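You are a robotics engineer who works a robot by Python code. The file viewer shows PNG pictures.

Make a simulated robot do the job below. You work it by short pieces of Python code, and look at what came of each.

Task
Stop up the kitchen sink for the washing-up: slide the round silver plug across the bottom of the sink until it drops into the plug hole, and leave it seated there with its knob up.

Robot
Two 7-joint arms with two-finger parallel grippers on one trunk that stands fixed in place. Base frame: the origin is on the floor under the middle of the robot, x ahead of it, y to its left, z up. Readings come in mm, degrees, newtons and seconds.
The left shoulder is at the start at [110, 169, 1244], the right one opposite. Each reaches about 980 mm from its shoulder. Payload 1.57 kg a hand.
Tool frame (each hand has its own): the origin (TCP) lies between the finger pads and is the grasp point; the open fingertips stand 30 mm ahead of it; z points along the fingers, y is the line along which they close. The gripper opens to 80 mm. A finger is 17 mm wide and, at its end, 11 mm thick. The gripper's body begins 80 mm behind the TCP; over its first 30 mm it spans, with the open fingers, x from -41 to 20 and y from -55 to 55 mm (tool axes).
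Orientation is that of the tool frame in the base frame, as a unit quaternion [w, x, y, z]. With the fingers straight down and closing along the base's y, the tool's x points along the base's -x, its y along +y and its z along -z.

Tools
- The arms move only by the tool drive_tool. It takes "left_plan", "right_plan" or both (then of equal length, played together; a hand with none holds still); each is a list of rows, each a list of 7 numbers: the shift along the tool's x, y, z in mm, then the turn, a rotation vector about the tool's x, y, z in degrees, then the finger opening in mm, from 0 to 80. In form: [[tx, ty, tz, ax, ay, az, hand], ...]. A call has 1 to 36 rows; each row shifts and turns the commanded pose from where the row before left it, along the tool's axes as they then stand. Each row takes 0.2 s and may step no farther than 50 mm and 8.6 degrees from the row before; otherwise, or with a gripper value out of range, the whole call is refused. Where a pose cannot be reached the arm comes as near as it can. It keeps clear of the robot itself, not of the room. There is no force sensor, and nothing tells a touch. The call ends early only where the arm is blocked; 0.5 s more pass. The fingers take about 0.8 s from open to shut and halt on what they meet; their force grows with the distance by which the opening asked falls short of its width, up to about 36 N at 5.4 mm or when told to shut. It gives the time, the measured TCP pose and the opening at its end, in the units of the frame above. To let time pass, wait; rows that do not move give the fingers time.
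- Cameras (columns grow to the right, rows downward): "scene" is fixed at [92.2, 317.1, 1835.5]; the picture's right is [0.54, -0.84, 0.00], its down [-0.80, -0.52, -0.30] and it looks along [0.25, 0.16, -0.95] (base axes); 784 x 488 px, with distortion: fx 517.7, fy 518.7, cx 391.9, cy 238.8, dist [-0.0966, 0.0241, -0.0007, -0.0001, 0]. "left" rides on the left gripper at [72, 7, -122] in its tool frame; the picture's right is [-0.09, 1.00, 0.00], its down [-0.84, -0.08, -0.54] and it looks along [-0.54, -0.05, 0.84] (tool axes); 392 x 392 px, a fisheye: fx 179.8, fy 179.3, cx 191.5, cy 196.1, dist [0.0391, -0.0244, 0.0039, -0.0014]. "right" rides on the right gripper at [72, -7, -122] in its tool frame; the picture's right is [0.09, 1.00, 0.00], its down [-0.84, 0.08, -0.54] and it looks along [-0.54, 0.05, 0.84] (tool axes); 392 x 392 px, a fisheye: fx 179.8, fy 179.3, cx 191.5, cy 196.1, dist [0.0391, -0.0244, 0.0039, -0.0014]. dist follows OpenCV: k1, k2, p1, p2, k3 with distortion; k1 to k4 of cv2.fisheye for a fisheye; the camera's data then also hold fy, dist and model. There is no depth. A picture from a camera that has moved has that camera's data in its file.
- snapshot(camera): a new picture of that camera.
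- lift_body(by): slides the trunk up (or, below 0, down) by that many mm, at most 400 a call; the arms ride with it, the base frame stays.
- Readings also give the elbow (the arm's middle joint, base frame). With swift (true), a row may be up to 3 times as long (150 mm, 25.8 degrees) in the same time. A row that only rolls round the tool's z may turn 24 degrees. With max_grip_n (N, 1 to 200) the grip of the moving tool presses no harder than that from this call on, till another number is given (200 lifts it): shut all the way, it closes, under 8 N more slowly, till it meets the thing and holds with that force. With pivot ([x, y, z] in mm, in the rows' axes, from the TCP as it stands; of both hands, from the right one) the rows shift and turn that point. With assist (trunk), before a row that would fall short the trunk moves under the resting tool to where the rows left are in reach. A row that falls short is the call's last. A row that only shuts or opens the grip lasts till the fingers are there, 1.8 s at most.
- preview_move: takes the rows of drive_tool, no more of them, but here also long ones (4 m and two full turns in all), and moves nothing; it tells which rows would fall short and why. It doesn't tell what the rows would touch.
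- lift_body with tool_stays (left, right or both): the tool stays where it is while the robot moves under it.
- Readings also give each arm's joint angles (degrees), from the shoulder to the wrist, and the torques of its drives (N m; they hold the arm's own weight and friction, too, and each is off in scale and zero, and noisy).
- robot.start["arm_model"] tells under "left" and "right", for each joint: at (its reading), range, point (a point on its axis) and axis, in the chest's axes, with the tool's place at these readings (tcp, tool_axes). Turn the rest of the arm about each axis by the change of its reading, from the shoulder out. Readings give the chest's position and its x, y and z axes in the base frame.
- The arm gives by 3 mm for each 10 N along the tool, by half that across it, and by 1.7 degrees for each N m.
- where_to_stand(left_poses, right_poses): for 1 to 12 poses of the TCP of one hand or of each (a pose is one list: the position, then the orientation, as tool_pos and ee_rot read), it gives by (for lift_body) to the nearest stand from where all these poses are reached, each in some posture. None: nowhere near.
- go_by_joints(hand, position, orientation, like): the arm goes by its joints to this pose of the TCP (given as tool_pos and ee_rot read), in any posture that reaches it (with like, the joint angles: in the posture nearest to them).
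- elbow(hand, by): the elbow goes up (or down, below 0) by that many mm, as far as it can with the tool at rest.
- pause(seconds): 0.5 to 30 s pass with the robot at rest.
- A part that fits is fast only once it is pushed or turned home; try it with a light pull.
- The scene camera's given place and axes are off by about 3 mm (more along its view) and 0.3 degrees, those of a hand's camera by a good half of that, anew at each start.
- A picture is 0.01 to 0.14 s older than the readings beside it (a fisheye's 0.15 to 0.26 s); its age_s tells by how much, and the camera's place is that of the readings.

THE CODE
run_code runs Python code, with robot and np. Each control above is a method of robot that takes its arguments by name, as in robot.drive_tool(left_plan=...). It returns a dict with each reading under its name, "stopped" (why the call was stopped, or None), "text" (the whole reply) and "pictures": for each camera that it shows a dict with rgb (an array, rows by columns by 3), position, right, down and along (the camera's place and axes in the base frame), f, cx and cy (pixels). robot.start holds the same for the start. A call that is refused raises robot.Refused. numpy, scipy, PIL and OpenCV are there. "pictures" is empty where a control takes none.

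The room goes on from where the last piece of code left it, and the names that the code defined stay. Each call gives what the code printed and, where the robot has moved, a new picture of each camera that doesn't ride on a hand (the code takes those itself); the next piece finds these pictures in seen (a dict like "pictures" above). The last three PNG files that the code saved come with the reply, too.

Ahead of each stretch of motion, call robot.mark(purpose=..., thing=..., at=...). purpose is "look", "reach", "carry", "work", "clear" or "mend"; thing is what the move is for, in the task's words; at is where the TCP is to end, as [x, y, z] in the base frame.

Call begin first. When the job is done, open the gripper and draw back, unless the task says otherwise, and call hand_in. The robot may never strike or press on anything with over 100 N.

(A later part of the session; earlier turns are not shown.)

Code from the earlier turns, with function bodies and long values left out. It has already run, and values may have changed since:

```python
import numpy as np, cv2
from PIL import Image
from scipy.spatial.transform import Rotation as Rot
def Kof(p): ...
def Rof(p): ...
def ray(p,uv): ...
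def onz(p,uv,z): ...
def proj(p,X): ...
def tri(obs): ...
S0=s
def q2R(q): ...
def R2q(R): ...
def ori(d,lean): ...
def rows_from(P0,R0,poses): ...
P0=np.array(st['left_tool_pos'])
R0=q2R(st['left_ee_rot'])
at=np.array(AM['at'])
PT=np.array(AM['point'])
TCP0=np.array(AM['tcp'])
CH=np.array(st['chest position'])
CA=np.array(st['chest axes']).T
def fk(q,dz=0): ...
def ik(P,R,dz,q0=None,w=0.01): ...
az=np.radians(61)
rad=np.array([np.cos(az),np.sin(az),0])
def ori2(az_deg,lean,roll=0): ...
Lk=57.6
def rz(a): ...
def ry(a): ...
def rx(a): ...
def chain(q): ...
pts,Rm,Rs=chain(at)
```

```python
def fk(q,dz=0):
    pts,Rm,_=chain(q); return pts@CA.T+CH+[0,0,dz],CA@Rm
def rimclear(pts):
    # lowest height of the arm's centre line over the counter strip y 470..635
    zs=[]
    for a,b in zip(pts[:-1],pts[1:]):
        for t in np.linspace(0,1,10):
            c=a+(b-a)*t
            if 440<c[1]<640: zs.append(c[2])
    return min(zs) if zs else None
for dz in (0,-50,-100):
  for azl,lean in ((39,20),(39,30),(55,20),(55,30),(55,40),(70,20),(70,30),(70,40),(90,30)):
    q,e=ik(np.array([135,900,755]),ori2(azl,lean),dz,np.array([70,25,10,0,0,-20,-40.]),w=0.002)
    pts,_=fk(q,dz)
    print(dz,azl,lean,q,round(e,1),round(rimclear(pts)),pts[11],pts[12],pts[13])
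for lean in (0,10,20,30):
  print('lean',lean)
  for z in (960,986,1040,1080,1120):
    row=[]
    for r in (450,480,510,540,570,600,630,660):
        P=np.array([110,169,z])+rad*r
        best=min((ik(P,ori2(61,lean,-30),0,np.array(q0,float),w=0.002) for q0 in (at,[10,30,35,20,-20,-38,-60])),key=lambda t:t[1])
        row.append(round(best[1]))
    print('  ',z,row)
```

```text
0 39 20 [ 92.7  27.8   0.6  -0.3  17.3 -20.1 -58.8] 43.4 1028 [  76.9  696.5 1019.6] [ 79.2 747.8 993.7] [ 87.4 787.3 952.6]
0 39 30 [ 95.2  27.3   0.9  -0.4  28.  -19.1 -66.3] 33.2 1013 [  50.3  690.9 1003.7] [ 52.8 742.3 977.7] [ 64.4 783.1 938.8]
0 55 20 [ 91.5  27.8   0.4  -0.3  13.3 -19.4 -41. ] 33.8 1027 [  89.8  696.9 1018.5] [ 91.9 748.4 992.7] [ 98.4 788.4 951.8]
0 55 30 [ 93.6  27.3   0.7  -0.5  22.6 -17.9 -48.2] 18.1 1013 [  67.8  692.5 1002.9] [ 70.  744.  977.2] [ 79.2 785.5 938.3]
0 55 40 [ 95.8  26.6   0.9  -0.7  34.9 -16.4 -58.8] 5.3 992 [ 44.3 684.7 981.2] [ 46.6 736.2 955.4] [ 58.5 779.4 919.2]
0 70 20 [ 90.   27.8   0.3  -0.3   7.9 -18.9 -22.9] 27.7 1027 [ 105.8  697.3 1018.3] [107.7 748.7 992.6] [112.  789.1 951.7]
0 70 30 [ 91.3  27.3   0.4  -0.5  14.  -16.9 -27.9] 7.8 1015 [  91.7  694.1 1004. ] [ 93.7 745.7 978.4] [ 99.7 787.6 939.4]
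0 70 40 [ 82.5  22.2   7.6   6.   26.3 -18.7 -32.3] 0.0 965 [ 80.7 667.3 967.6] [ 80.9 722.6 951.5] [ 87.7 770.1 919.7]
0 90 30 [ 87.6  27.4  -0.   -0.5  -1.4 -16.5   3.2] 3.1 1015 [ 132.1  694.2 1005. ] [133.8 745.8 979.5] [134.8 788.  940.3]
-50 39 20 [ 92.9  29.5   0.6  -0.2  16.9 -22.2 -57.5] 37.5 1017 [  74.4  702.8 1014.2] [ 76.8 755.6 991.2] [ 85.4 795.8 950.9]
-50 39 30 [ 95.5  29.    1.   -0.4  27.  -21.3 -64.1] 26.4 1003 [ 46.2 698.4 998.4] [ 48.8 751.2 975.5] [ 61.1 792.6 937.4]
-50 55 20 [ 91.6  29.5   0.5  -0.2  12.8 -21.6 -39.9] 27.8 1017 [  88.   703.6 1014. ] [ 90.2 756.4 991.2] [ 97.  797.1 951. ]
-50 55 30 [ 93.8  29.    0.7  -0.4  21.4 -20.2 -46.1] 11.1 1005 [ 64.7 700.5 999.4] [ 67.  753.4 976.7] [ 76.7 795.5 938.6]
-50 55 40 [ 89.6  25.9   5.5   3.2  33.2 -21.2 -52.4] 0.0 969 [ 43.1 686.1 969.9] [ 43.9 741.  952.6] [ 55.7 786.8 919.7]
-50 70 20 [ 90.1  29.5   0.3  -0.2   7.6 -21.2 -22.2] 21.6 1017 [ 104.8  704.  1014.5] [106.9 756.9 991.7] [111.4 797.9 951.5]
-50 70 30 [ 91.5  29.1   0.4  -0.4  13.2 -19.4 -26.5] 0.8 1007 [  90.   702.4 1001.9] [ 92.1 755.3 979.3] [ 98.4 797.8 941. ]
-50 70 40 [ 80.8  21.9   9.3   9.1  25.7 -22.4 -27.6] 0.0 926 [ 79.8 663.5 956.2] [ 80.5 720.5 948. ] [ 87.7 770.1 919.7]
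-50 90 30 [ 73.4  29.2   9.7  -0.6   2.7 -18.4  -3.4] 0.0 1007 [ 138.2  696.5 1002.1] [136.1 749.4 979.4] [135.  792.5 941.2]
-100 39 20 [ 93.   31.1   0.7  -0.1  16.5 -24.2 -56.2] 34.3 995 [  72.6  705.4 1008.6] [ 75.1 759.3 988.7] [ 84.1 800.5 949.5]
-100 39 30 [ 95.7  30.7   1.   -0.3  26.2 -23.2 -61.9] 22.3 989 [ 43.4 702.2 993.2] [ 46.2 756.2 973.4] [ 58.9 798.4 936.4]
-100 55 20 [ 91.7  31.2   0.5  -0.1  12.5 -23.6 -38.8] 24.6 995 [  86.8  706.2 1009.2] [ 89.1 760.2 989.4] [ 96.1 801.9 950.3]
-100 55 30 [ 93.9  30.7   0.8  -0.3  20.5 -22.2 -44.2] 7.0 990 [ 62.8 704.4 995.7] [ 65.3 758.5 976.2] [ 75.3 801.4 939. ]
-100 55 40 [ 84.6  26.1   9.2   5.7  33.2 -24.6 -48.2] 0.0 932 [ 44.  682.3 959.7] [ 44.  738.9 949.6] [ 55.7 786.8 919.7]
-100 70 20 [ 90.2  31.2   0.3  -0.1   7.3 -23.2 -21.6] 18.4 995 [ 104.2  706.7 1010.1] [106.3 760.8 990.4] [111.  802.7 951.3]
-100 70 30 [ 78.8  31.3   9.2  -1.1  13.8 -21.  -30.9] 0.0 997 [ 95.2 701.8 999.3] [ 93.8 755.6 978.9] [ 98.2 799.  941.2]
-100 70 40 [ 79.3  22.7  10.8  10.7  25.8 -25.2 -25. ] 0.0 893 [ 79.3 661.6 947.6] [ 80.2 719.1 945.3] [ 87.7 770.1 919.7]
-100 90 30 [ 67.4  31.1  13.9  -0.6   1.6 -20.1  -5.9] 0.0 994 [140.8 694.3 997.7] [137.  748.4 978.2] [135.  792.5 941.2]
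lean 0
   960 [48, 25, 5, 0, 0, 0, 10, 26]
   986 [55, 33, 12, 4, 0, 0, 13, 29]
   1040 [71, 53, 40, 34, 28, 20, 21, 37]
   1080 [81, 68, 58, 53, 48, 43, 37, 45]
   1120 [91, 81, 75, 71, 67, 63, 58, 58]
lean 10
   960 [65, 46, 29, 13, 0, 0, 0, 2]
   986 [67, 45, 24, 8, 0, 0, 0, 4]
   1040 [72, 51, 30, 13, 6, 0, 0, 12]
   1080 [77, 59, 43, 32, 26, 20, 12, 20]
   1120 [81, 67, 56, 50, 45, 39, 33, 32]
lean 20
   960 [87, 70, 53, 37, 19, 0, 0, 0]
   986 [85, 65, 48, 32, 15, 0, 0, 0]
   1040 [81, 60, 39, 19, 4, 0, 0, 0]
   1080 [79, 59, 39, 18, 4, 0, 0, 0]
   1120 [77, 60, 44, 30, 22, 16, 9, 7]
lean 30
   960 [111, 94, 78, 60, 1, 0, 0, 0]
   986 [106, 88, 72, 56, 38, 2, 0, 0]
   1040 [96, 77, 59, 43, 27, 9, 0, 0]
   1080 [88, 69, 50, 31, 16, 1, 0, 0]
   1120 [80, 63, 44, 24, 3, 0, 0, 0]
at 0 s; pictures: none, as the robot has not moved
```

```python
from scipy.interpolate import CubicSpline, PchipInterpolator
from scipy.spatial.transform import RotationSpline
def pol(az,r,z): a=np.radians(az); return np.array([110+r*np.cos(a),169+r*np.sin(a),z])
def path(wps,n,ease=True):
    P=np.array([w[0] for w in wps],float);Rr=Rot.concatenate([w[1] for w in wps]);G=np.array([w[2] for w in wps],float)
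    d=[max(np.linalg.norm(P[i+1]-P[i])/50,np.degrees((Rr[i].inv()*Rr[i+1]).magnitude())/8.6,1e-3) for i in range(len(P)-1)]
    u=np.r_[0,np.cumsum(d)];u/=u[-1]
    cs=CubicSpline(u,P,bc_type='natural') if len(P)>2 else (lambda t:P[0]+(P[1]-P[0])*t)
    rv=(Rr[0].inv()*Rr).as_rotvec();rs=PchipInterpolator(u,rv)
    v=np.ones(n)
    if ease and n>=5: v[0]=v[-1]=.4;v[1]=v[-2]=.8
    ts=np.cumsum(v)/v.sum()
    return [(cs(t),Rr[0]*Rot.from_rotvec(rs(t)),float(np.interp(t,u,G))) for t in ts]
def handpts(g):
    o=[]
    for z in np.linspace(-80,30,12):
        for x in (-9,9):
            for y in (g/2,g/2+11+(30-z)*.06): o+=[(x,y,z),(x,-y,z)]
    for z in (-80,-110,-150):
        for x in (-41,20):
            for y in np.linspace(-58,58,5): o.append((x,y,z))
    for a in (-20,20):
        for b in (-20,20):
            for c in (-25,15): o.append((72+a,7+b,-122+c))
    return np.array(o)
def rackclear(W):
    lo=np.array([366,648,890]);hi=np.array([800,1010,1040])
    d1=np.linalg.norm(np.maximum(np.maximum(lo-W,W-hi),0),axis=1).min()
    lo=np.array([400,760,890]);hi=np.array([700,1010,1160])
    d2=np.linalg.norm(np.maximum(np.maximum(lo-W,W-hi),0),axis=1).min()
    return round(d1),round(d2)
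RA=ori2(65,35)
wps=[(P0,R0,80),(pol(46,596,1060),ori2(48,19,-30),62),(pol(56,612,1105),ori2(56,29,-18),46),(pol(69,615,1085),ori2(63,33,-6),46),(np.array([205,790,955]),RA,46)]
ps=path(wps,16)
q=at.copy()
for P,R,g in ps:
    q,e=ik(P,R,0,q,w=0.01)
    print(P,round(g),q,round(e,1),rackclear(R.apply(handpts(g))+P))
rows=rows_from(P0,R0,ps)
print(np.round([[np.linalg.norm(r[:3]),np.linalg.norm(r[3:6])] for r in rows],1).T)
print(robot.preview_move(left_plan=rows)['text'])
```

```text
[504.4 543.8 987.1] 79 [ -4.7  37.   29.8   4.7 -20.2 -39.  -54.8] 3.5 (48, 153)
[519.5 537.2 988.5] 77 [ -4.3  37.   28.9   4.6 -18.7 -39.  -37.8] 1.0 (51, 154)
[536.4 530.8 991.3] 75 [ -5.4  37.   28.7   4.7 -17.6 -38.6 -19.8] 0.0 (58, 160)
[549.5 528.3 996.2] 72 [ -7.1  37.   29.1   4.9 -17.2 -38.   -5.5] 0.0 (68, 168)
[ 557.   531.3 1004.1] 70 [ -8.6  36.9  29.5   5.4 -17.1 -37.6   5. ] 0.0 (76, 173)
[ 557.2  541.7 1016. ] 67 [ -9.3  36.9  30.1   6.1 -17.3 -37.2  11.5] 0.0 (79, 172)
[ 548.4  561.  1032.7] 65 [ -8.5  37.   30.4   6.9 -17.5 -37.1  14. ] 0.0 (62, 160)
[ 528.7  591.1 1055.3] 62 [ -4.9  37.   30.1   7.9 -16.5 -37.4  12.4] 0.0 (32, 136)
[ 496.8  632.4 1083.1] 55 [ -0.5  37.   30.3   9.1 -14.8 -37.4   6. ] 0.0 (7, 100)
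[ 452.8  675.9 1104.8] 46 [  3.6  37.   31.4  10.1 -12.7 -36.8  -3.1] 0.0 (29, 54)
[ 398.9  711.2 1107.7] 46 [  8.   37.   32.8  10.3 -10.5 -36.3 -11.9] 0.0 (34, 24)
[ 343.   737.8 1091.4] 46 [ 12.2  35.   36.   11.3  -1.  -36.4 -18.6] 0.0 (23, 20)
[ 293.5  758.  1059.1] 46 [ 29.4  27.7  36.   15.4  28.9 -39.  -11. ] 1.8 (31, 65)
[ 251.1  773.9 1015.3] 46 [ 41.6  23.1  36.   17.4  47.  -37.6  -6.6] 0.0 (74, 104)
[220.1 784.8 975.6] 46 [ 46.9  20.6  36.   17.5  53.6 -35.5  -8.1] 0.0 (102, 133)
[205. 790. 955.] 46 [ 48.6  19.6  36.   17.2  55.6 -34.4 -10. ] 0.0 (114, 148)
[[ 8.6 16.6 18.3 14.2 11.3 15.7 27.1 42.5 59.1 65.6 64.5 64.  62.5 63.
  51.6 26. ]
 [ 8.2 15.  16.3 13.5 10.8  8.3  5.9  4.1  5.6  6.6  4.1  3.4  2.3  1.9
   1.1  0.4]]
every row is in reach
at 0 s; pictures: scene
```

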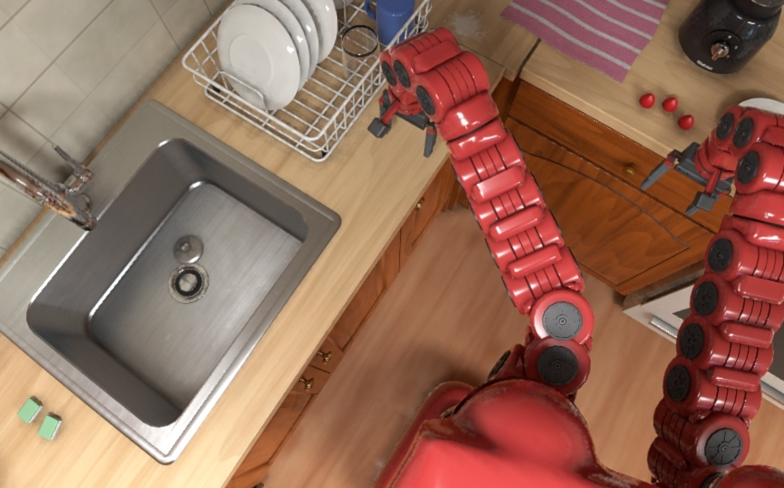

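```python
RA=ori2(65,35)
wps=[(P0,R0,80),(pol(45.5,596,1068),ori2(52,21,38),62),(pol(54,618,1118),ori2(58,31,22),46),(pol(68,622,1098),ori2(63,34,7),46),(np.array([205,810,945]),RA,46)]
ps=path(wps,19)
q=at.copy()
for P,R,g in ps:
    q,e=ik(P,R,0,q,w=0.01)
    print(P,round(g),q,round(e,1),rackclear(R.apply(handpts(g))+P),round(fk(q)[0][:13,2].min()))
rows=rows_from(P0,R0,ps)
print(np.round([[np.linalg.norm(r[:3]),np.linalg.norm(r[3:6])] for r in rows],1).T)
print(robot.preview_move(left_plan=rows)['text'])
ext=ps+path([(ps[-1][0],RA,46),(np.array([140,875,810]),RA,46),(np.array([128,895,755]),RA,46),(np.array([60,840,755]),RA,46)],12)
print(robot.preview_move(left_plan=rows_from(P0,R0,ext))['text'])
```

```text
[501.7 551.2 995.2] 78 [ -5.4  37.   30.4   5.3 -20.4 -39.  -63.4] 2.3 (44, 153) 1097
[ 511.5  559.2 1012.5] 74 [ -6.5  37.   30.7   6.3 -19.7 -38.8 -61.4] 0.0 (37, 149) 1097
[ 521.5  570.1 1033.8] 70 [ -7.9  37.   31.1   7.4 -19.1 -38.1 -58.4] 0.0 (27, 139) 1097
[ 527.3  583.  1054.1] 65 [ -7.8  37.   31.1   8.1 -18.5 -37.5 -54.9] 0.0 (14, 126) 1097
[ 526.9  598.9 1073.2] 61 [ -6.2  37.   30.5   8.7 -17.7 -37.1 -51.4] 0.0 (13, 112) 1097
[ 519.2  617.8 1090.4] 56 [ -4.2  37.   30.2   9.3 -17.  -36.8 -47.4] 0.0 (27, 94) 1097
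[ 504.5  638.7 1104.8] 52 [ -2.   37.   30.1   9.8 -16.4 -36.5 -43.4] 0.0 (37, 75) 1097
[ 483.3  660.4 1115.2] 48 [  0.8  37.   30.2  10.2 -15.3 -36.3 -39.9] 0.0 (39, 55) 1097
[ 456.2  681.8 1120.7] 46 [  4.1  37.   30.5  10.4 -13.6 -36.4 -37.6] 0.0 (45, 35) 1097
[ 424.6  702.2 1120.8] 46 [  6.7  37.   31.5  10.5 -11.8 -36.2 -35.5] 0.0 (46, 16) 1097
[ 390.9  721.2 1115.5] 46 [  8.6  37.   33.1  10.5 -10.  -35.8 -34.2] 0.0 (42, 15) 1097
[ 357.5  738.5 1104.7] 46 [ 10.2  37.   34.9  10.1  -7.9 -35.1 -33.9] 0.0 (32, 18) 1097
[ 326.6  753.8 1088.5] 46 [ 15.6  34.3  36.   11.2   2.8 -36.  -31.6] 0.0 (18, 33) 1091
[ 299.   767.1 1067.2] 46 [ 25.3  29.8  36.   13.6  20.5 -37.6 -24.2] 0.0 (27, 60) 1078
[ 274.1  778.8 1041.9] 46 [ 32.4  26.9  36.   14.7  31.9 -37.4 -19. ] 0.0 (51, 80) 1054
[ 251.2  789.3 1013.5] 46 [ 37.4  24.7  36.   15.   39.4 -36.3 -16.3] 0.0 (74, 101) 1036
[229.8 799.  983. ] 46 [ 40.8  22.9  36.   14.8  44.2 -34.9 -15.8] 0.0 (94, 123) 1022
[213.2 806.4 957.8] 46 [ 42.5  21.9  36.   14.2  46.6 -33.5 -17.2] 0.0 (106, 139) 1014
[205. 810. 945.] 46 [ 43.2  21.5  35.9  13.8  47.4 -32.9 -18.4] 0.0 (114, 148) 1010
[[10.8 21.4 25.9 24.8 24.8 26.7 29.3 32.1 35.  37.6 39.  39.1 38.1 37.3
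  37.4 37.9 38.5 31.1 15.6]
 [ 2.9  5.6  6.7  6.3  5.9  6.6  6.9  6.5  5.6  5.7  5.2  4.1  2.6  2.2
   2.   1.6  1.1  0.5  0.1]]
every row is in reach
every row is in reach
at 0 s; pictures: scene
```

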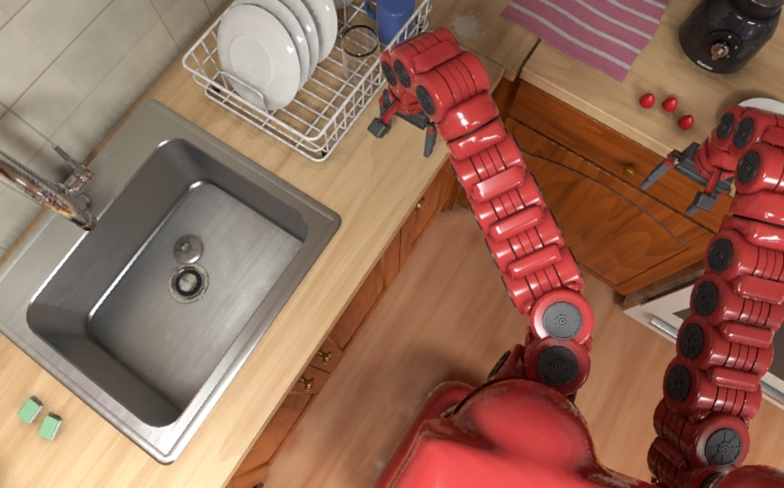

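```python
wps=[(P0,R0,80),(pol(42.5,592,1072),ori2(50,22,38),50),(pol(53,616,1122),ori2(57,31,22),46),(pol(70,618,1105),ori2(63,34,7),46),(np.array([205,810,945]),RA,46)]
ps=path(wps,19)
q=at.copy();cl=[];es=[]
for P,R,g in ps:
    q,e=ik(P,R,0,q,w=0.01);cl.append(rackclear(R.apply(handpts(g))+P));es.append(round(e,1))
rows=rows_from(P0,R0,ps)
print(cl,es);print(np.round([[np.linalg.norm(r[:3]),np.linalg.norm(r[3:6])] for r in rows],1).max(0))
pv=robot.preview_move(left_plan=rows)['text'];print(pv)
def show(name,p,box=None,k=3):
    i=Image.fromarray(p['rgb'])
    if box: i=i.crop(box)
    i.resize((i.width*k,i.height*k),Image.BICUBIC).save(name)
if 'every row is in reach' in pv and min(c[0] for c in cl)>=24:
    robot.mark(purpose='reach',thing='round silver plug',at=[205,810,945])
    rA=robot.drive_tool(left_plan=rows);print(rA['text'])
    robot.pause(seconds=0.5) if False else None
    LA=robot.snapshot(camera='left')['pictures']['left']
    show('a.png',LA)
```

```text
[(48, 157), (50, 161), (48, 160), (42, 154), (35, 138), (36, 114), (46, 87), (45, 60), (51, 36), (55, 15), (53, 21), (45, 24), (35, 42), (40, 69), (58, 88), (79, 107), (98, 126), (107, 140), (114, 148)] [np.float64(2.4), np.float64(0.0), np.float64(0.0), np.float64(0.0), np.float64(0.0), np.float64(0.0), np.float64(0.0), np.float64(0.0), np.float64(0.0), np.float64(0.0), np.float64(0.0), np.float64(0.0), np.float64(0.0), np.float64(0.0), np.float64(0.0), np.float64(0.0), np.float64(0.0), np.float64(0.0), np.float64(0.0)]
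[40.9  7.4]
every row is in reach
time_s: 5.1
left_tool_pos: [203.7, 808.0, 947.4]
left_ee_rot: [0.254, -0.513, 0.804, 0.162]
left_opening: 45.8
left_joint angles: [57.2, 20.4, 28.9, 18.1, 47.7, -34.9, -10.2]
left_joint torques: [0.12, 12.45, 3.36, 2.82, 0.21, 0.35, -0.05]
left_elbow: [105.7, 515.8, 1043.4]
right_tool_pos: [651.2, 84.3, 1008.4]
right_ee_rot: [-0.001, 0.001, 1.0, -0.001]
right_opening: 80.1
right_joint angles: [-39.2, 37.6, 9.0, 1.1, -7.7, -38.6, 19.3]
right_joint torques: [-0.72, 15.11, -2.31, 6.02, 0.16, 0.05, -0.01]
right_elbow: [467.3, 17.2, 1234.8]
left joints allow a turn about the tool's z of: [160.0, -190.0]
trunk travel left (down, up): [-558.0, 332.0]
chest position: [3.4, 2.5, 1158.8]
chest axes: [[1.0, 0.0, -0.0022], [0.0, 1.0, -0.002], [0.0022, 0.002, 1.0]]
at 5 s; pictures: scene, a.png
```

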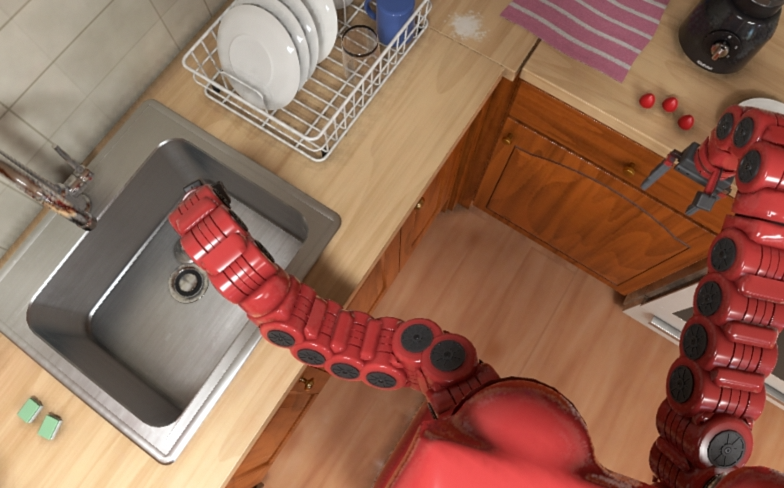

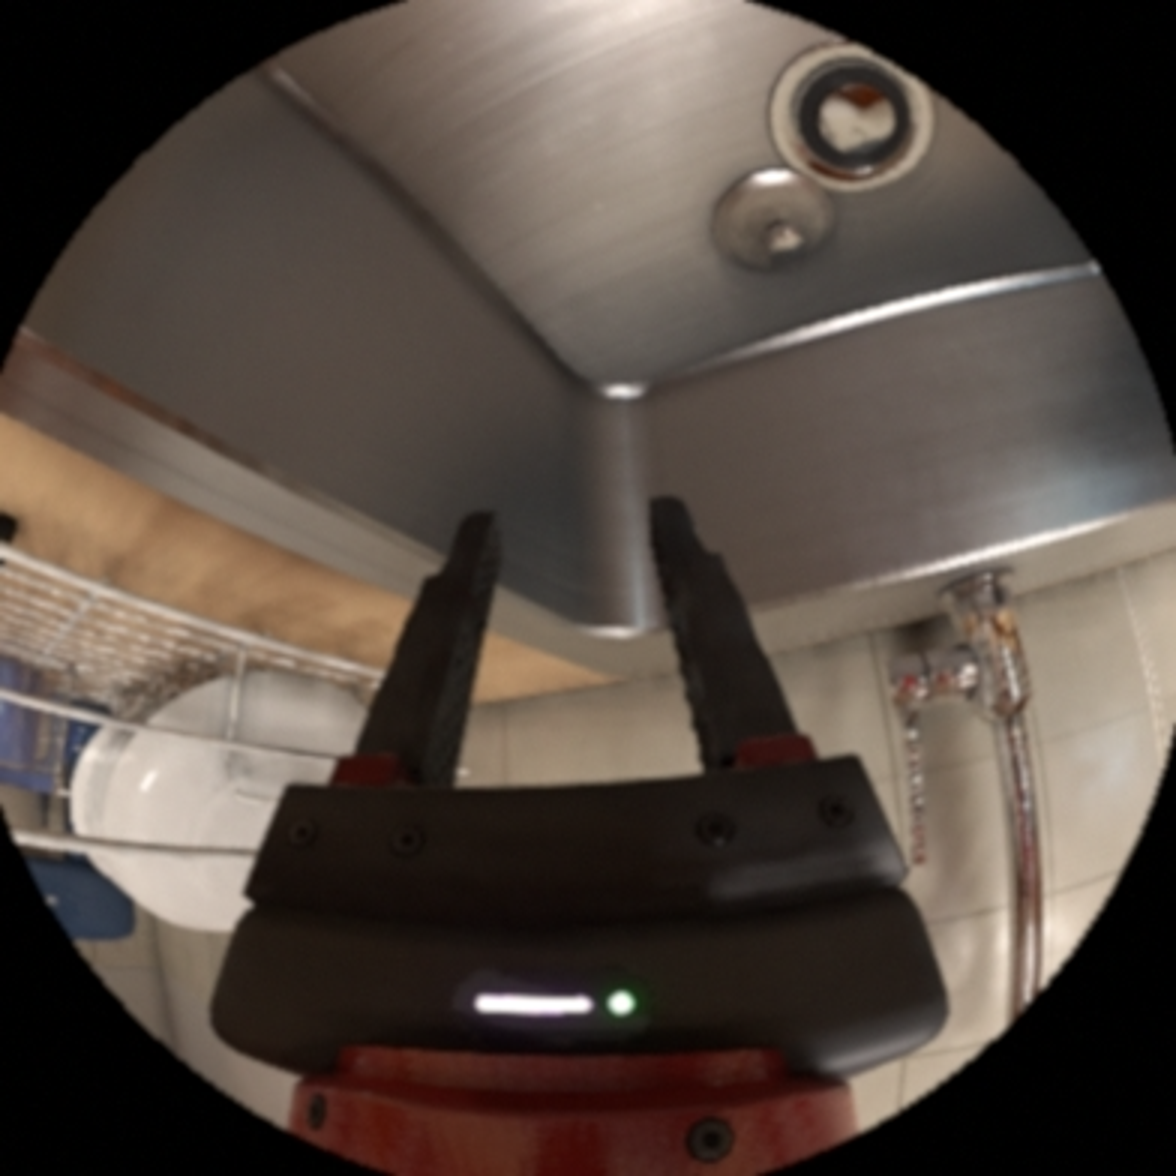

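```python
def stack(cam,n=6):
    ps_=[robot.snapshot(camera=cam)['pictures'][cam] for _ in range(n)]
    p=dict(ps_[-1]);p['rgb']=np.mean([x['rgb'] for x in ps_],0).round().astype(np.uint8);return p
LA=stack('left')
print({k:v for k,v in LA.items() if k!='rgb'})
show('a.png',LA,(225,5,325,105),10)
print('hole',tri([(S0,(188.3,282.8)),(LA,(283.5,38.5))]))
print('plug',tri([(S0,(188.0,248.7)),(LA,(257.3,72.3))]))
print('knob',tri([(S0,(184.7,246.8)),(LA,(261,79))]))
print('tapbase',tri([(S0,(82,205)),(LA,(326,195))]))
print('lever tip',tri([(S0,(55.5,147)),(LA,(306,287))]))
```

```text
{'position': array([ 144.1,  694. , 1005. ]), 'right': array([-0.9,  0.5,  0.1]), 'down': array([0.2, 0.3, 0.9]), 'along': array([ 0.4,  0.8, -0.4]), 'f': 179.8, 'cx': 191.5, 'cy': 196.1, 'fy': 179.3, 'dist': array([ 0., -0.,  0., -0.]), 'model': 'fisheye', 'age_s': 0.213}
hole (array([ 56.1, 818. , 755.2]), [array([-0.3, -0.3]), array([-0.2, -0.5])])
plug (array([113.3, 858.2, 767. ]), [array([0.2, 1.3]), array([-0.7,  1.7])])
knob (array([112.7, 860.5, 781.8]), [array([0.1, 0.9]), array([-0.7,  1.1])])
tapbase (array([  58.6, 1016.7,  921.1]), [array([-0.8,  3.1]), array([-3. ,  1.9])])
lever tip (array([ 118.4, 1024.3, 1066.5]), [array([-1. ,  1.5]), array([-1.7,  0.5])])
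at 5 s; pictures: a.png
```

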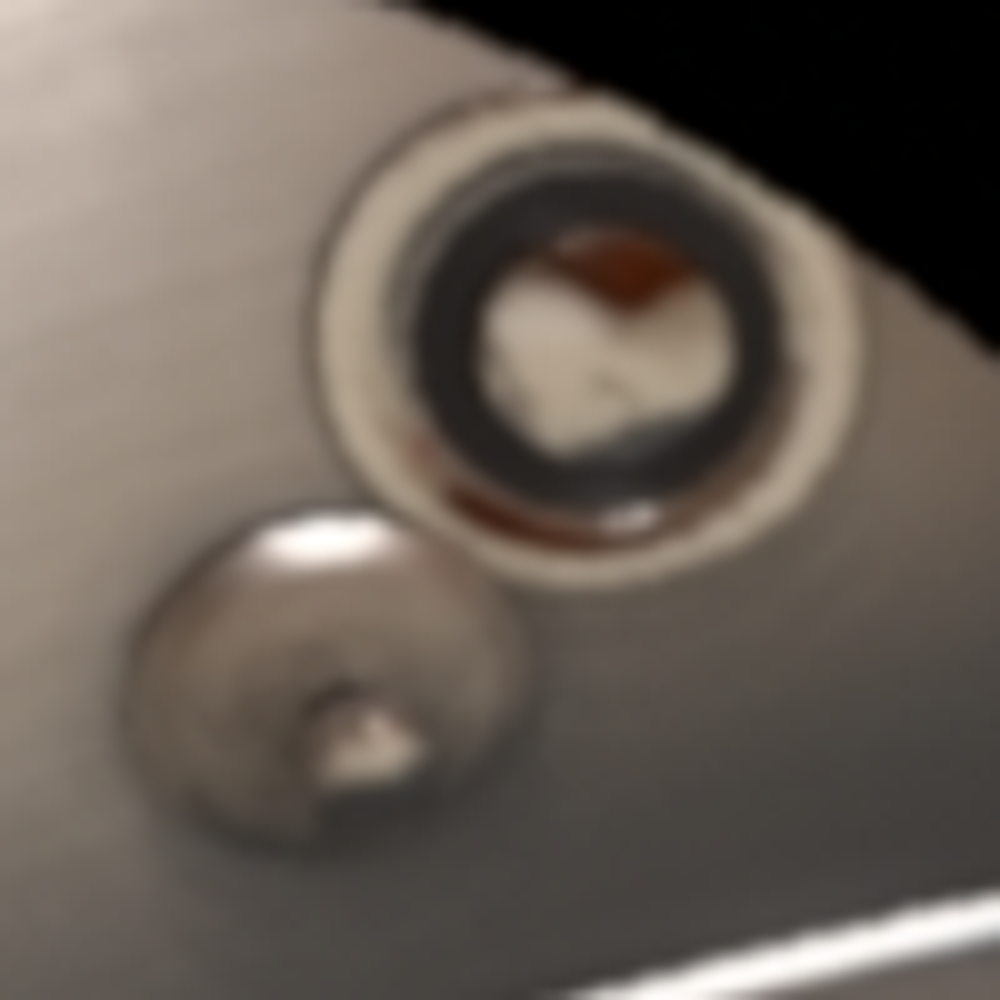

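```python
def fitc(W):
    A=np.c_[2*W[:,0],2*W[:,1],np.ones(len(W))];b=W[:,0]**2+W[:,1]**2
    c=np.linalg.lstsq(A,b,rcond=None)[0];r=np.sqrt(c[2]+c[0]**2+c[1]**2)
    return np.array([c[0],c[1],r,np.std(np.hypot(W[:,0]-c[0],W[:,1]-c[1])-r)])
def px(pts,o,k): return [((x+.5)/k-.5+o[0],(y+.5)/k-.5+o[1]) for x,y in pts]
flS=px([(305,680),(320,600),(375,545),(560,520),(615,580),(632,650),(610,735),(540,805),(450,830),(360,795),(318,735)],(130,200),8)
flA=px([(312,320),(335,215),(410,130),(500,95),(865,340),(845,440),(770,530),(680,575),(580,592),(450,545),(345,440)],(225,5),10)
plS=px([(350,410),(375,335),(420,295),(480,280),(550,305),(585,370),(565,450),(510,500),(450,508),(380,478)],(130,200),8)
plA=px([(120,700),(150,610),(230,535),(330,505),(430,530),(505,590),(532,670),(495,770),(410,835),(300,858),(170,800)],(225,5),10)
for z in (700,715,730,745,760,775):
    print(z,*[fitc(np.array([onz(p,uv,zz) for uv in e])) for p,e,zz in ((S0,flS,z),(LA,flA,z),(S0,plS,z+7),(LA,plA,z+7))])
for z in (715,730,745,760):
    print(z,[onz(LA,np.array(uv)/3,z)[:2] for uv in [(300,100),(450,240),(560,360),(750,360),(900,310),(1080,275)]],[onz(S0,uv,z)[:2] for uv in [(215,185),(300,240),(180,198),(95,308)]])
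```

```text
700 [ 54.6 843.6  47.5   0.7] [ 33.6 847.9  52.5   0.9] [116.4 890.8  34.6   0.4] [103.3 900.   39.4   0.6]
715 [ 55.1 836.6  46.9   0.7] [ 39.  840.4  50.    0.9] [116.1 883.1  34.1   0.4] [105.4 889.6  37.4   0.6]
730 [ 55.6 829.6  46.3   0.7] [ 44.4 832.8  47.4   0.8] [115.8 875.5  33.7   0.4] [107.4 879.3  35.4   0.5]
745 [ 56.1 822.7  45.7   0.7] [ 49.9 825.2  44.8   0.8] [115.5 867.9  33.2   0.4] [109.5 868.9  33.4   0.5]
760 [ 56.6 815.7  45.    0.7] [ 55.3 817.6  42.2   0.8] [115.1 860.3  32.7   0.4] [111.5 858.5  31.4   0.5]
775 [ 57.1 808.8  44.4   0.7] [ 60.7 810.1  39.6   0.7] [114.8 852.6  32.3   0.4] [113.6 848.2  29.5   0.5]
715 [array([278.1, 692.3]), array([275.7, 814.3]), array([274.3, 937.6]), array([ 150.5, 1006.8]), array([  28.8, 1000.7]), array([-142.2, 1003.7])] [array([274. , 932.7]), array([273.1, 681.4]), array([202.6, 983.4]), array([-109.1,  980.7])]
730 [array([271.2, 692.4]), array([268.9, 808.1]), array([267.5, 925. ]), array([150.2, 990.6]), array([ 34.7, 984.9]), array([-127.4,  987.7])] [array([271.5, 924.5]), array([270.7, 676.6]), array([201.1, 974.5]), array([-106.4,  971.8])]
745 [array([264.2, 692.5]), array([262. , 801.9]), array([260.8, 912.4]), array([149.8, 974.5]), array([ 40.7, 969. ]), array([-112.6,  971.7])] [array([269.1, 916.2]), array([268.3, 671.7]), array([199.6, 965.6]), array([-103.7,  962.9])]
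760 [array([257.3, 692.6]), array([255.2, 795.7]), array([254.1, 899.8]), array([149.5, 958.3]), array([ 46.7, 953.1]), array([-97.8, 955.6])] [array([266.7, 908. ]), array([265.9, 666.8]), array([198.1, 956.7]), array([-101.,  954.])]
at 5 s; pictures: none, as the robot has not moved
```

```python
def uv_(a): return np.array([np.cos(np.radians(a)),np.sin(np.radians(a)),0])
def tcp_for(edge,R): return np.array(edge)-R.apply([8.5,0,30])
plug=np.array([111,869,744.]);hole=np.array([50,826,744.])
Pc=wps[-1][0];Rc=RA   # commanded pose
for phi,lean in ((40,35),(45,35),(48,35),(52,35),(45,38)):
    R=ori2(phi,lean)
    C=tcp_for(plug+38*uv_(phi)+[0,0,2],R);E=tcp_for(hole+26*uv_(phi)+[0,0,2],R);B=C+np.array([0,0,38])-12*uv_(phi)
    q,e=ik(C,R,0,np.array([85,25,3,2,25,-18,-50.]),w=0.002)
    pp=path([(Pc,Rc,46),(B,R,46)],7)+[(C,R,46),((C+E)/2,R,46),(E,R,46)]
    print(phi,lean,B,C,E,q,round(e,1),robot.preview_move(left_plan=rows_from(Pc,Rc,pp))['text'])
```

```text
40 35 [123.1 879.1 813.4] [132.3 886.8 775.4] [ 62.1 836.1 775.4] [ 97.2  27.7   1.1  -0.5  33.2 -20.4 -69.2] 16.7 left hand would fall short: row 7, 8 (row 7: the arm can't take that pose from this posture; short by 10.0 mm and 2.0 degrees; another posture of the arm reaches the last pose; with assist the robot looks for a place from which the rows are in reach)
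45 35 [122.1 880.1 813.4] [130.6 888.6 775.4] [ 61.1 837.1 775.4] [ 96.8  27.7   1.   -0.5  31.9 -19.8 -64.1] 11.9 left hand would fall short: row 8 (row 8: the arm can't take that pose from this posture; short by 39.0 mm and 0.0 degrees; another posture of the arm reaches the last pose; with assist the robot looks for a place from which the rows are in reach)
48 35 [121.5 880.7 813.4] [129.6 889.6 775.4] [ 60.5 837.7 775.4] [ 96.5  27.7   1.   -0.5  30.9 -19.5 -60.9] 9.1 left hand would fall short: row 8 (row 8: the arm can't take that pose from this posture; short by 27.0 mm and 0.0 degrees; another posture of the arm reaches the last pose; with assist the robot looks for a place from which the rows are in reach)
52 35 [120.7 881.4 813.4] [128.1 890.9 775.4] [ 59.7 838.4 775.4] [ 96.1  27.7   0.9  -0.5  29.3 -19.1 -56.4] 5.5 left hand would fall short: row 8 (row 8: the arm can't take that pose from this posture; short by 11.0 mm and 0.0 degrees; another posture of the arm reaches the last pose; with assist the robot looks for a place from which the rows are in reach)
45 38 [121.1 879.1 812.9] [129.5 887.5 774.9] [ 60.1 836.1 774.9] [ 97.7  27.4   1.1  -0.6  35.7 -19.6 -67.2] 8.7 left hand would fall short: row 8 (row 8: the arm can't take that pose from this posture; short by 26.0 mm and 0.0 degrees; another posture of the arm reaches the last pose; with assist the robot looks for a place from which the rows are in reach)
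at 5 s; pictures: scene
```

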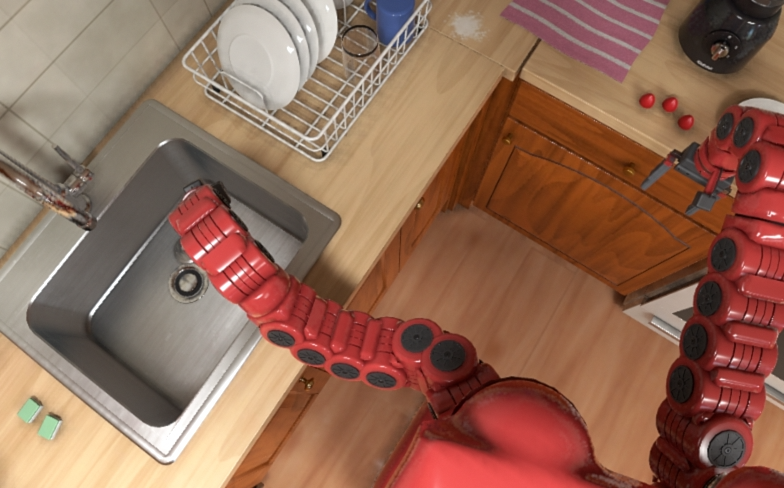

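```python
for phi,lean in ((55,38),(55,42),(58,40),(60,38),(60,42),(65,35),(65,40)):
    R=ori2(phi,lean)
    out=[]
    for extra in (0,8,16):
        C=tcp_for(plug+38*uv_(phi)+[0,extra,2],R);E=tcp_for(hole+26*uv_(phi)+[0,0,2],R);B=C+np.array([0,0,38])-12*uv_(phi)
        q,e=ik(C,R,0,np.array([85,25,3,2,25,-18,-50.]),w=0.002)
        pp=path([(Pc,Rc,46),(B,R,46)],7)+[(C,R,46),((C+E)/2,R,46),(E,R,46)]
        out.append((round(float(e),1),robot.preview_move(left_plan=rows_from(Pc,Rc,pp))['text'][:36]))
    print(phi,lean,out)
```

```text
55 38 [(0.0, 'every row is in reach'), (3.6, 'left hand would fall short: row 8 (r'), (8.9, 'left hand would fall short: row 8 (r')]
55 42 [(0.0, 'every row is in reach'), (0.0, 'every row is in reach'), (3.6, 'left hand would fall short: row 8 (r')]
58 40 [(0.0, 'every row is in reach'), (0.0, 'every row is in reach'), (3.2, 'every row is in reach')]
60 38 [(0.0, 'every row is in reach'), (0.0, 'every row is in reach'), (4.4, 'left hand would fall short: row 8 (r')]
60 42 [(0.0, 'every row is in reach'), (0.0, 'every row is in reach'), (0.0, 'every row is in reach')]
65 35 [(0.0, 'every row is in reach'), (0.6, 'every row is in reach'), (6.0, 'left hand would fall short: row 8 (r')]
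65 40 [(0.0, 'every row is in reach'), (0.0, 'every row is in reach'), (0.0, 'every row is in reach')]
at 5 s; pictures: scene
```

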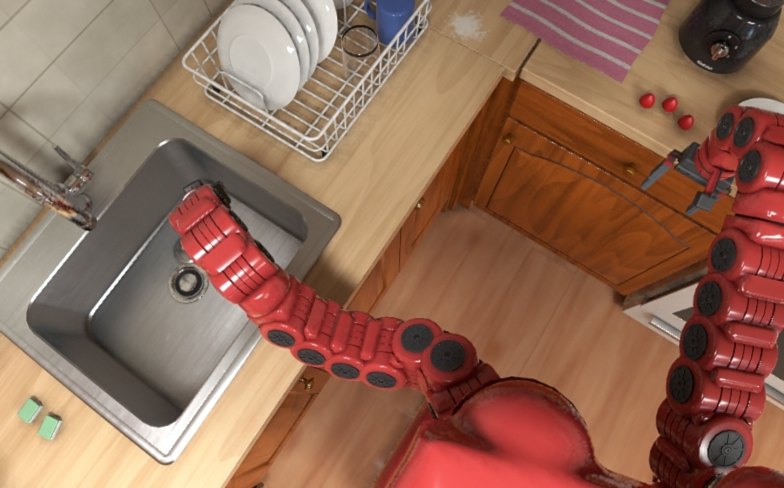

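```python
phi,lean=58,40
RW=ori2(phi,lean)
C=tcp_for(plug+38*uv_(phi)+[0,0,2],RW);E=tcp_for(hole+24*uv_(phi)+[0,0,2],RW);B=C+np.array([0,0,36])-10*uv_(phi)
for q0 in ([90,15,0,15,25,-25,-40.],[75,20,15,10,35,-25,-40.]):
    q,e=ik(E,RW,0,np.array(q0),w=0.01);print(q,e,rimclear(fk(q)[0]))
pp=path([(Pc,Rc,46),(B,RW,46)],8)
rows=rows_from(Pc,Rc,pp)
pv=robot.preview_move(left_plan=rows)['text'];print(B,pv)
if 'every row' in pv:
    robot.mark(purpose='reach',thing='round silver plug',at=[float(x) for x in B])
    rB=robot.drive_tool(left_plan=rows);print(rB['text'])
    Pc,Rc=B,RW
    LB=stack('left');show('a.png',LB)
```

```text
[101.7  17.7   3.9  14.3  34.1 -27.4 -44.8] 0.0007529937199062899 924.8143986070684
[ 86.4  18.   15.2  12.4  47.6 -26.4 -46.8] 0.0009368061404858165 936.9455674621007
[119.1 881.9 810.4] every row is in reach
time_s: 7.2
left_tool_pos: [118.2, 880.5, 814.1]
left_ee_rot: [0.299, -0.455, 0.823, 0.166]
left_opening: 45.8
left_joint angles: [72.8, 23.1, 18.5, 6.9, 42.2, -24.4, -49.2]
left_joint torques: [-0.1, 15.94, 2.43, 4.1, 0.98, 0.25, 0.08]
left_elbow: [67.7, 553.3, 1000.7]
right_tool_pos: [651.2, 84.2, 1008.3]
right_ee_rot: [-0.001, 0.001, 1.0, -0.001]
right_opening: 80.1
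right_joint angles: [-39.2, 37.6, 9.0, 1.1, -7.6, -38.6, 19.2]
right_joint torques: [-0.15, 14.98, -2.02, 6.03, 0.15, -0.04, -0.06]
right_elbow: [467.3, 17.2, 1234.8]
left joints allow a turn about the tool's z of: [130.0, -240.0]
trunk travel left (down, up): [-558.0, 332.0]
chest position: [3.2, 2.8, 1158.8]
chest axes: [[1.0, -0.0001, -0.002], [0.0001, 1.0, -0.0022], [0.002, 0.0022, 1.0]]
at 7 s; pictures: scene, a.png
```

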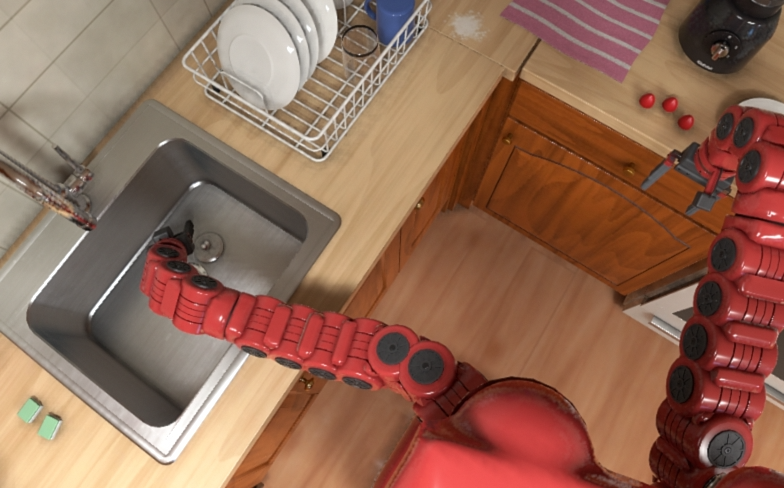

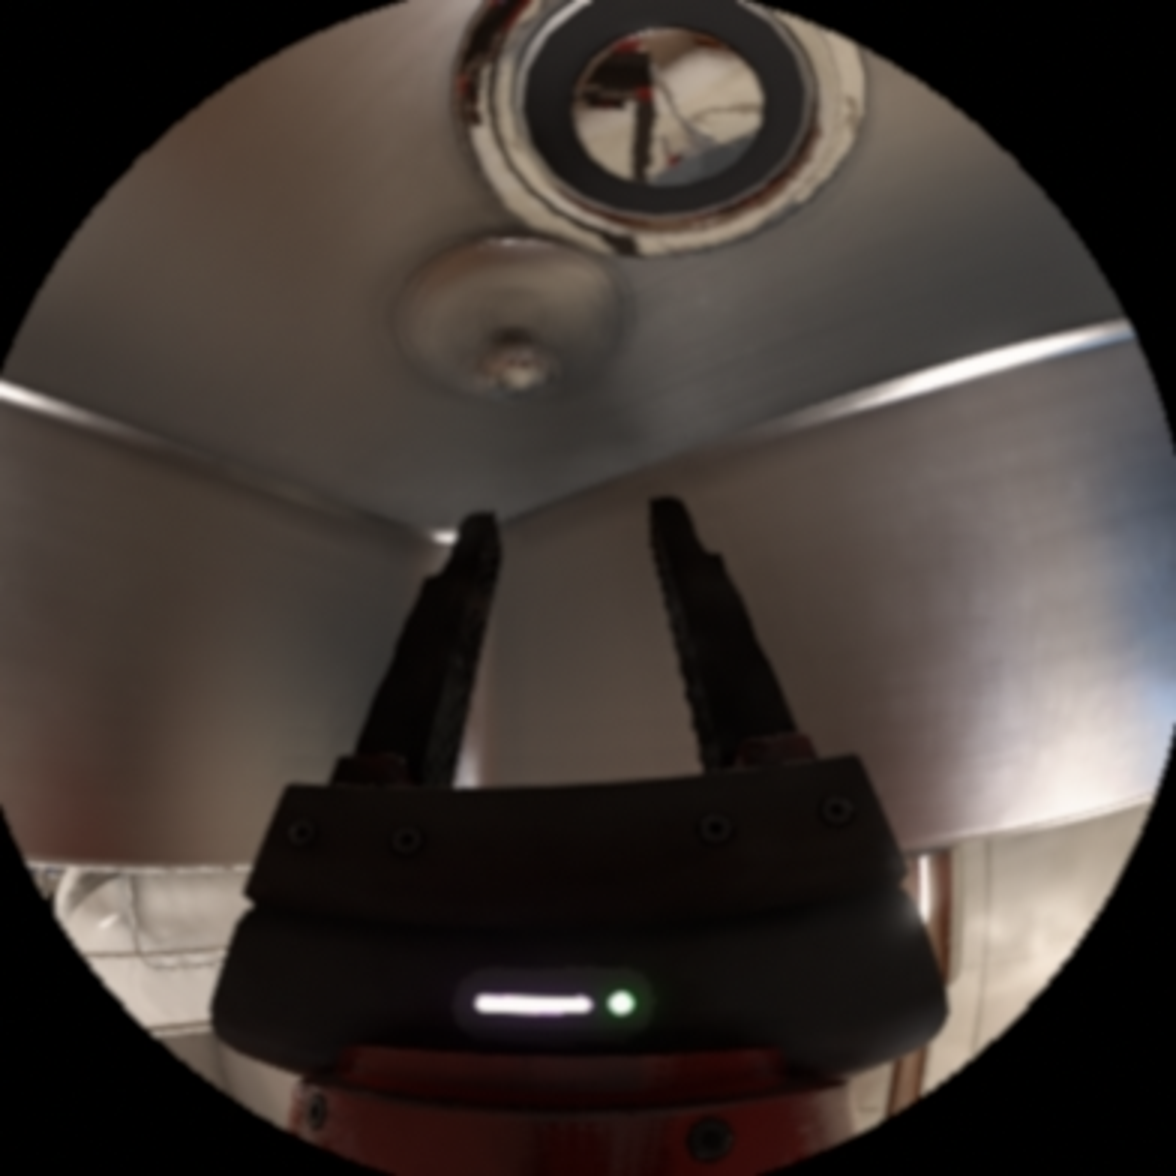

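```python
SB=stack('scene')
show('a.png',SB,(130,200,250,330),8)
def enh(name,p,box,k,gamma=0.8,lo=1,hi=99.5):
    a=p['rgb'][box[1]:box[3],box[0]:box[2]].astype(float);l,h=np.percentile(a,[lo,hi]);a=np.clip((a-l)/(h-l),0,1)**gamma*255
    i=Image.fromarray(a.astype(np.uint8));i.resize((i.width*k,i.height*k),Image.BICUBIC).save(name)
enh('b.png',LB,(115,0,300,145),7)
print(proj(LB,[[111,869,751],[50,826,744],[140,835,751]])*3)
for z in (730,745,760): print(z,onz(LB,(170,105),z),onz(LB,(222,35),z),onz(SB,(208,247),z))
```

```text
[[556.2 348.4]
 [663.5 110.4]
 [400.2 337.8]]
730 [125.3 864.9 730. ] [ 49.6 831.5 730. ] [144.2 843.  730. ]
745 [115.8 854.3 745. ] [ 48.8 824.6 745. ] [143.5 835.8 745. ]
760 [106.3 843.6 760. ] [ 48.  817.8 760. ] [142.8 828.7 760. ]
at 7 s; pictures: a.png, b.png
```

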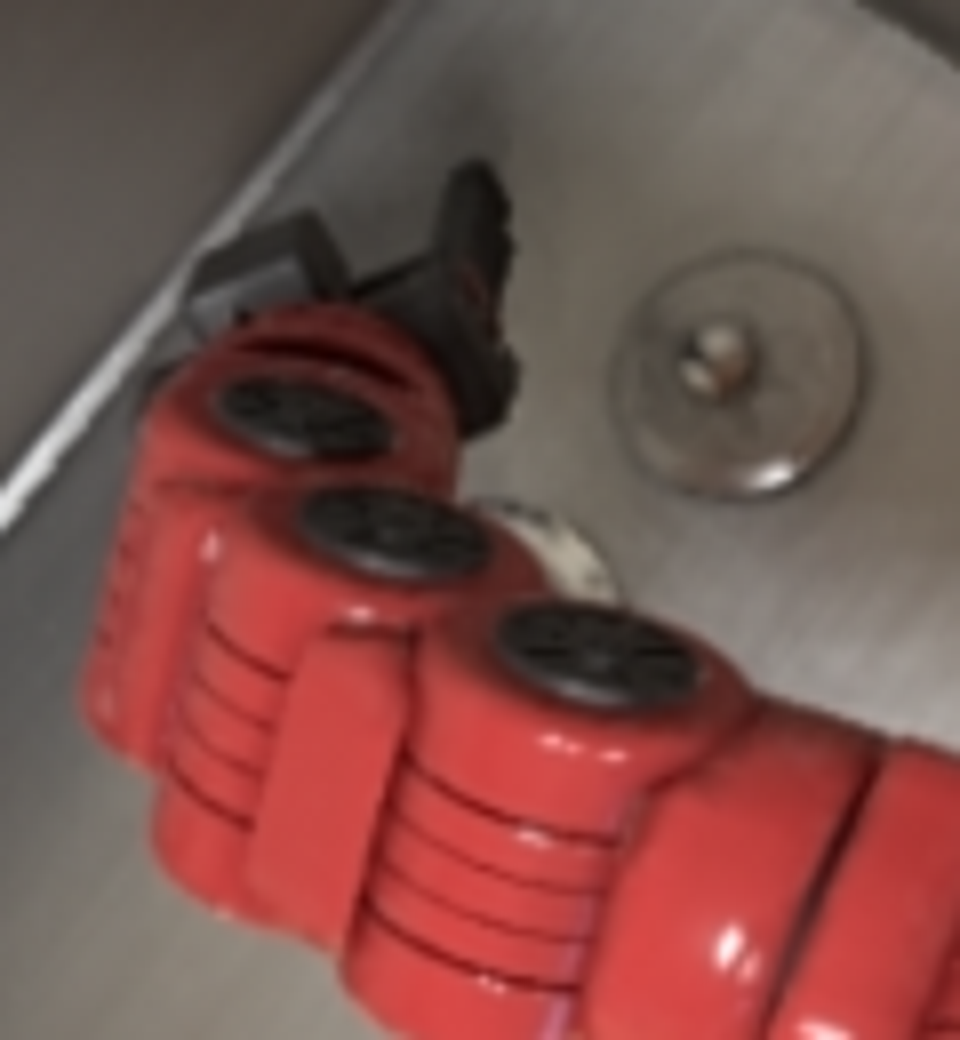

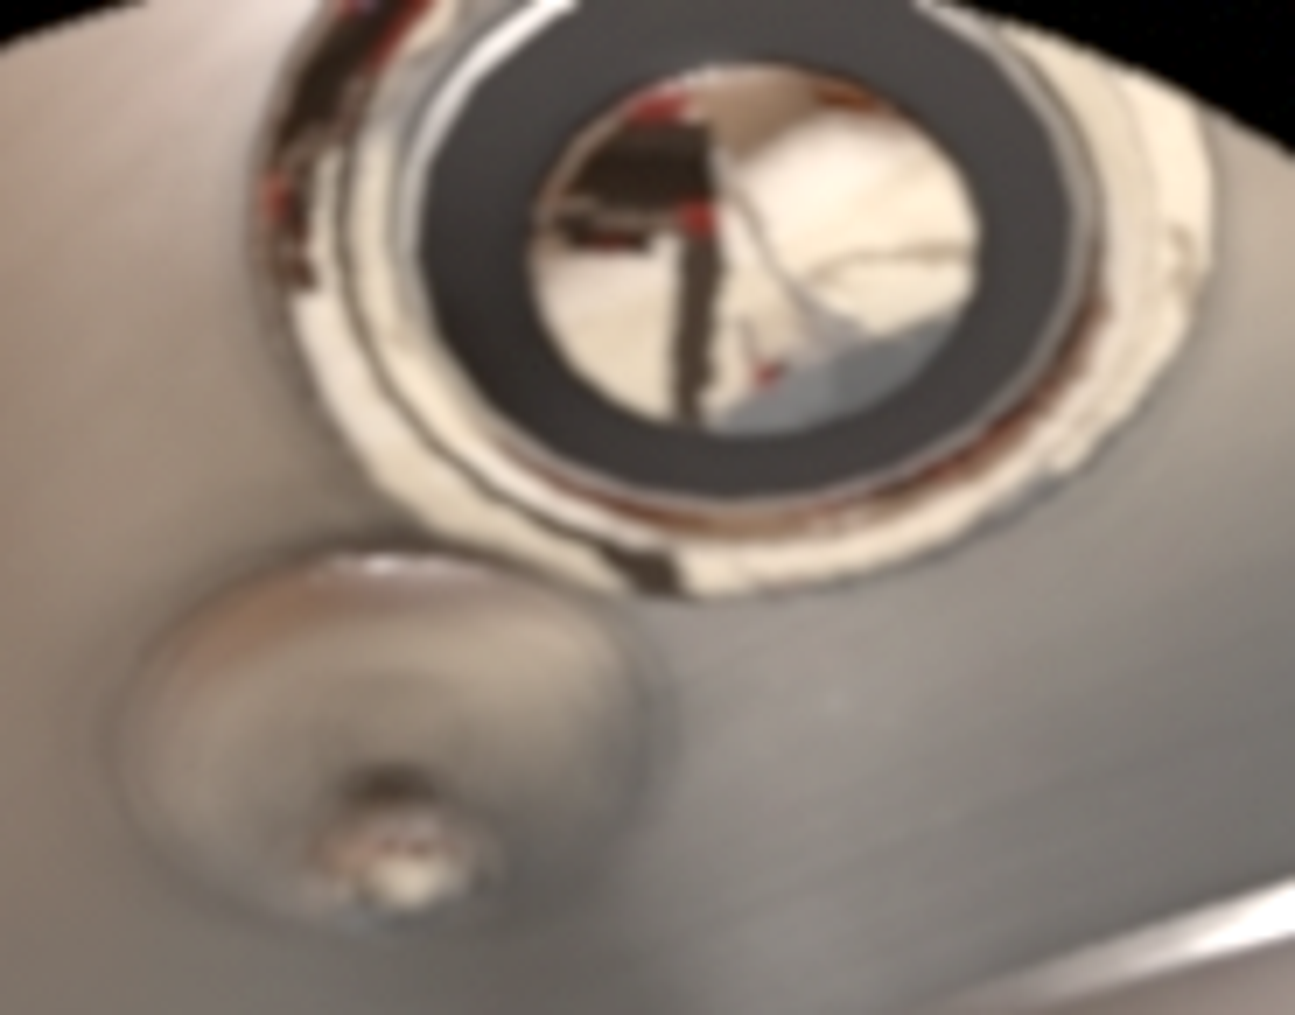

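```python
LB2=stack('left');SB2=stack('scene')
show('a.png',LB2)
enh('b.png',LB2,(85,0,300,160),6)
print(np.abs(SB2['rgb'].astype(float)-SB['rgb'])[225:270,185:230].mean(), np.abs(SB2['rgb'].astype(float)-SB['rgb'])[325:370,135:180].mean())
print(np.abs(SB2['rgb'].astype(float)-seen['scene']['rgb'])[225:270,185:230].mean())
print(LB2['position'],LB['position'])
```

```text
0.36 0.3532510288065844
10.979588477366255
[ 42.3 771.7 861.1] [ 42.4 771.8 861.3]
at 7 s; pictures: a.png, b.png
```

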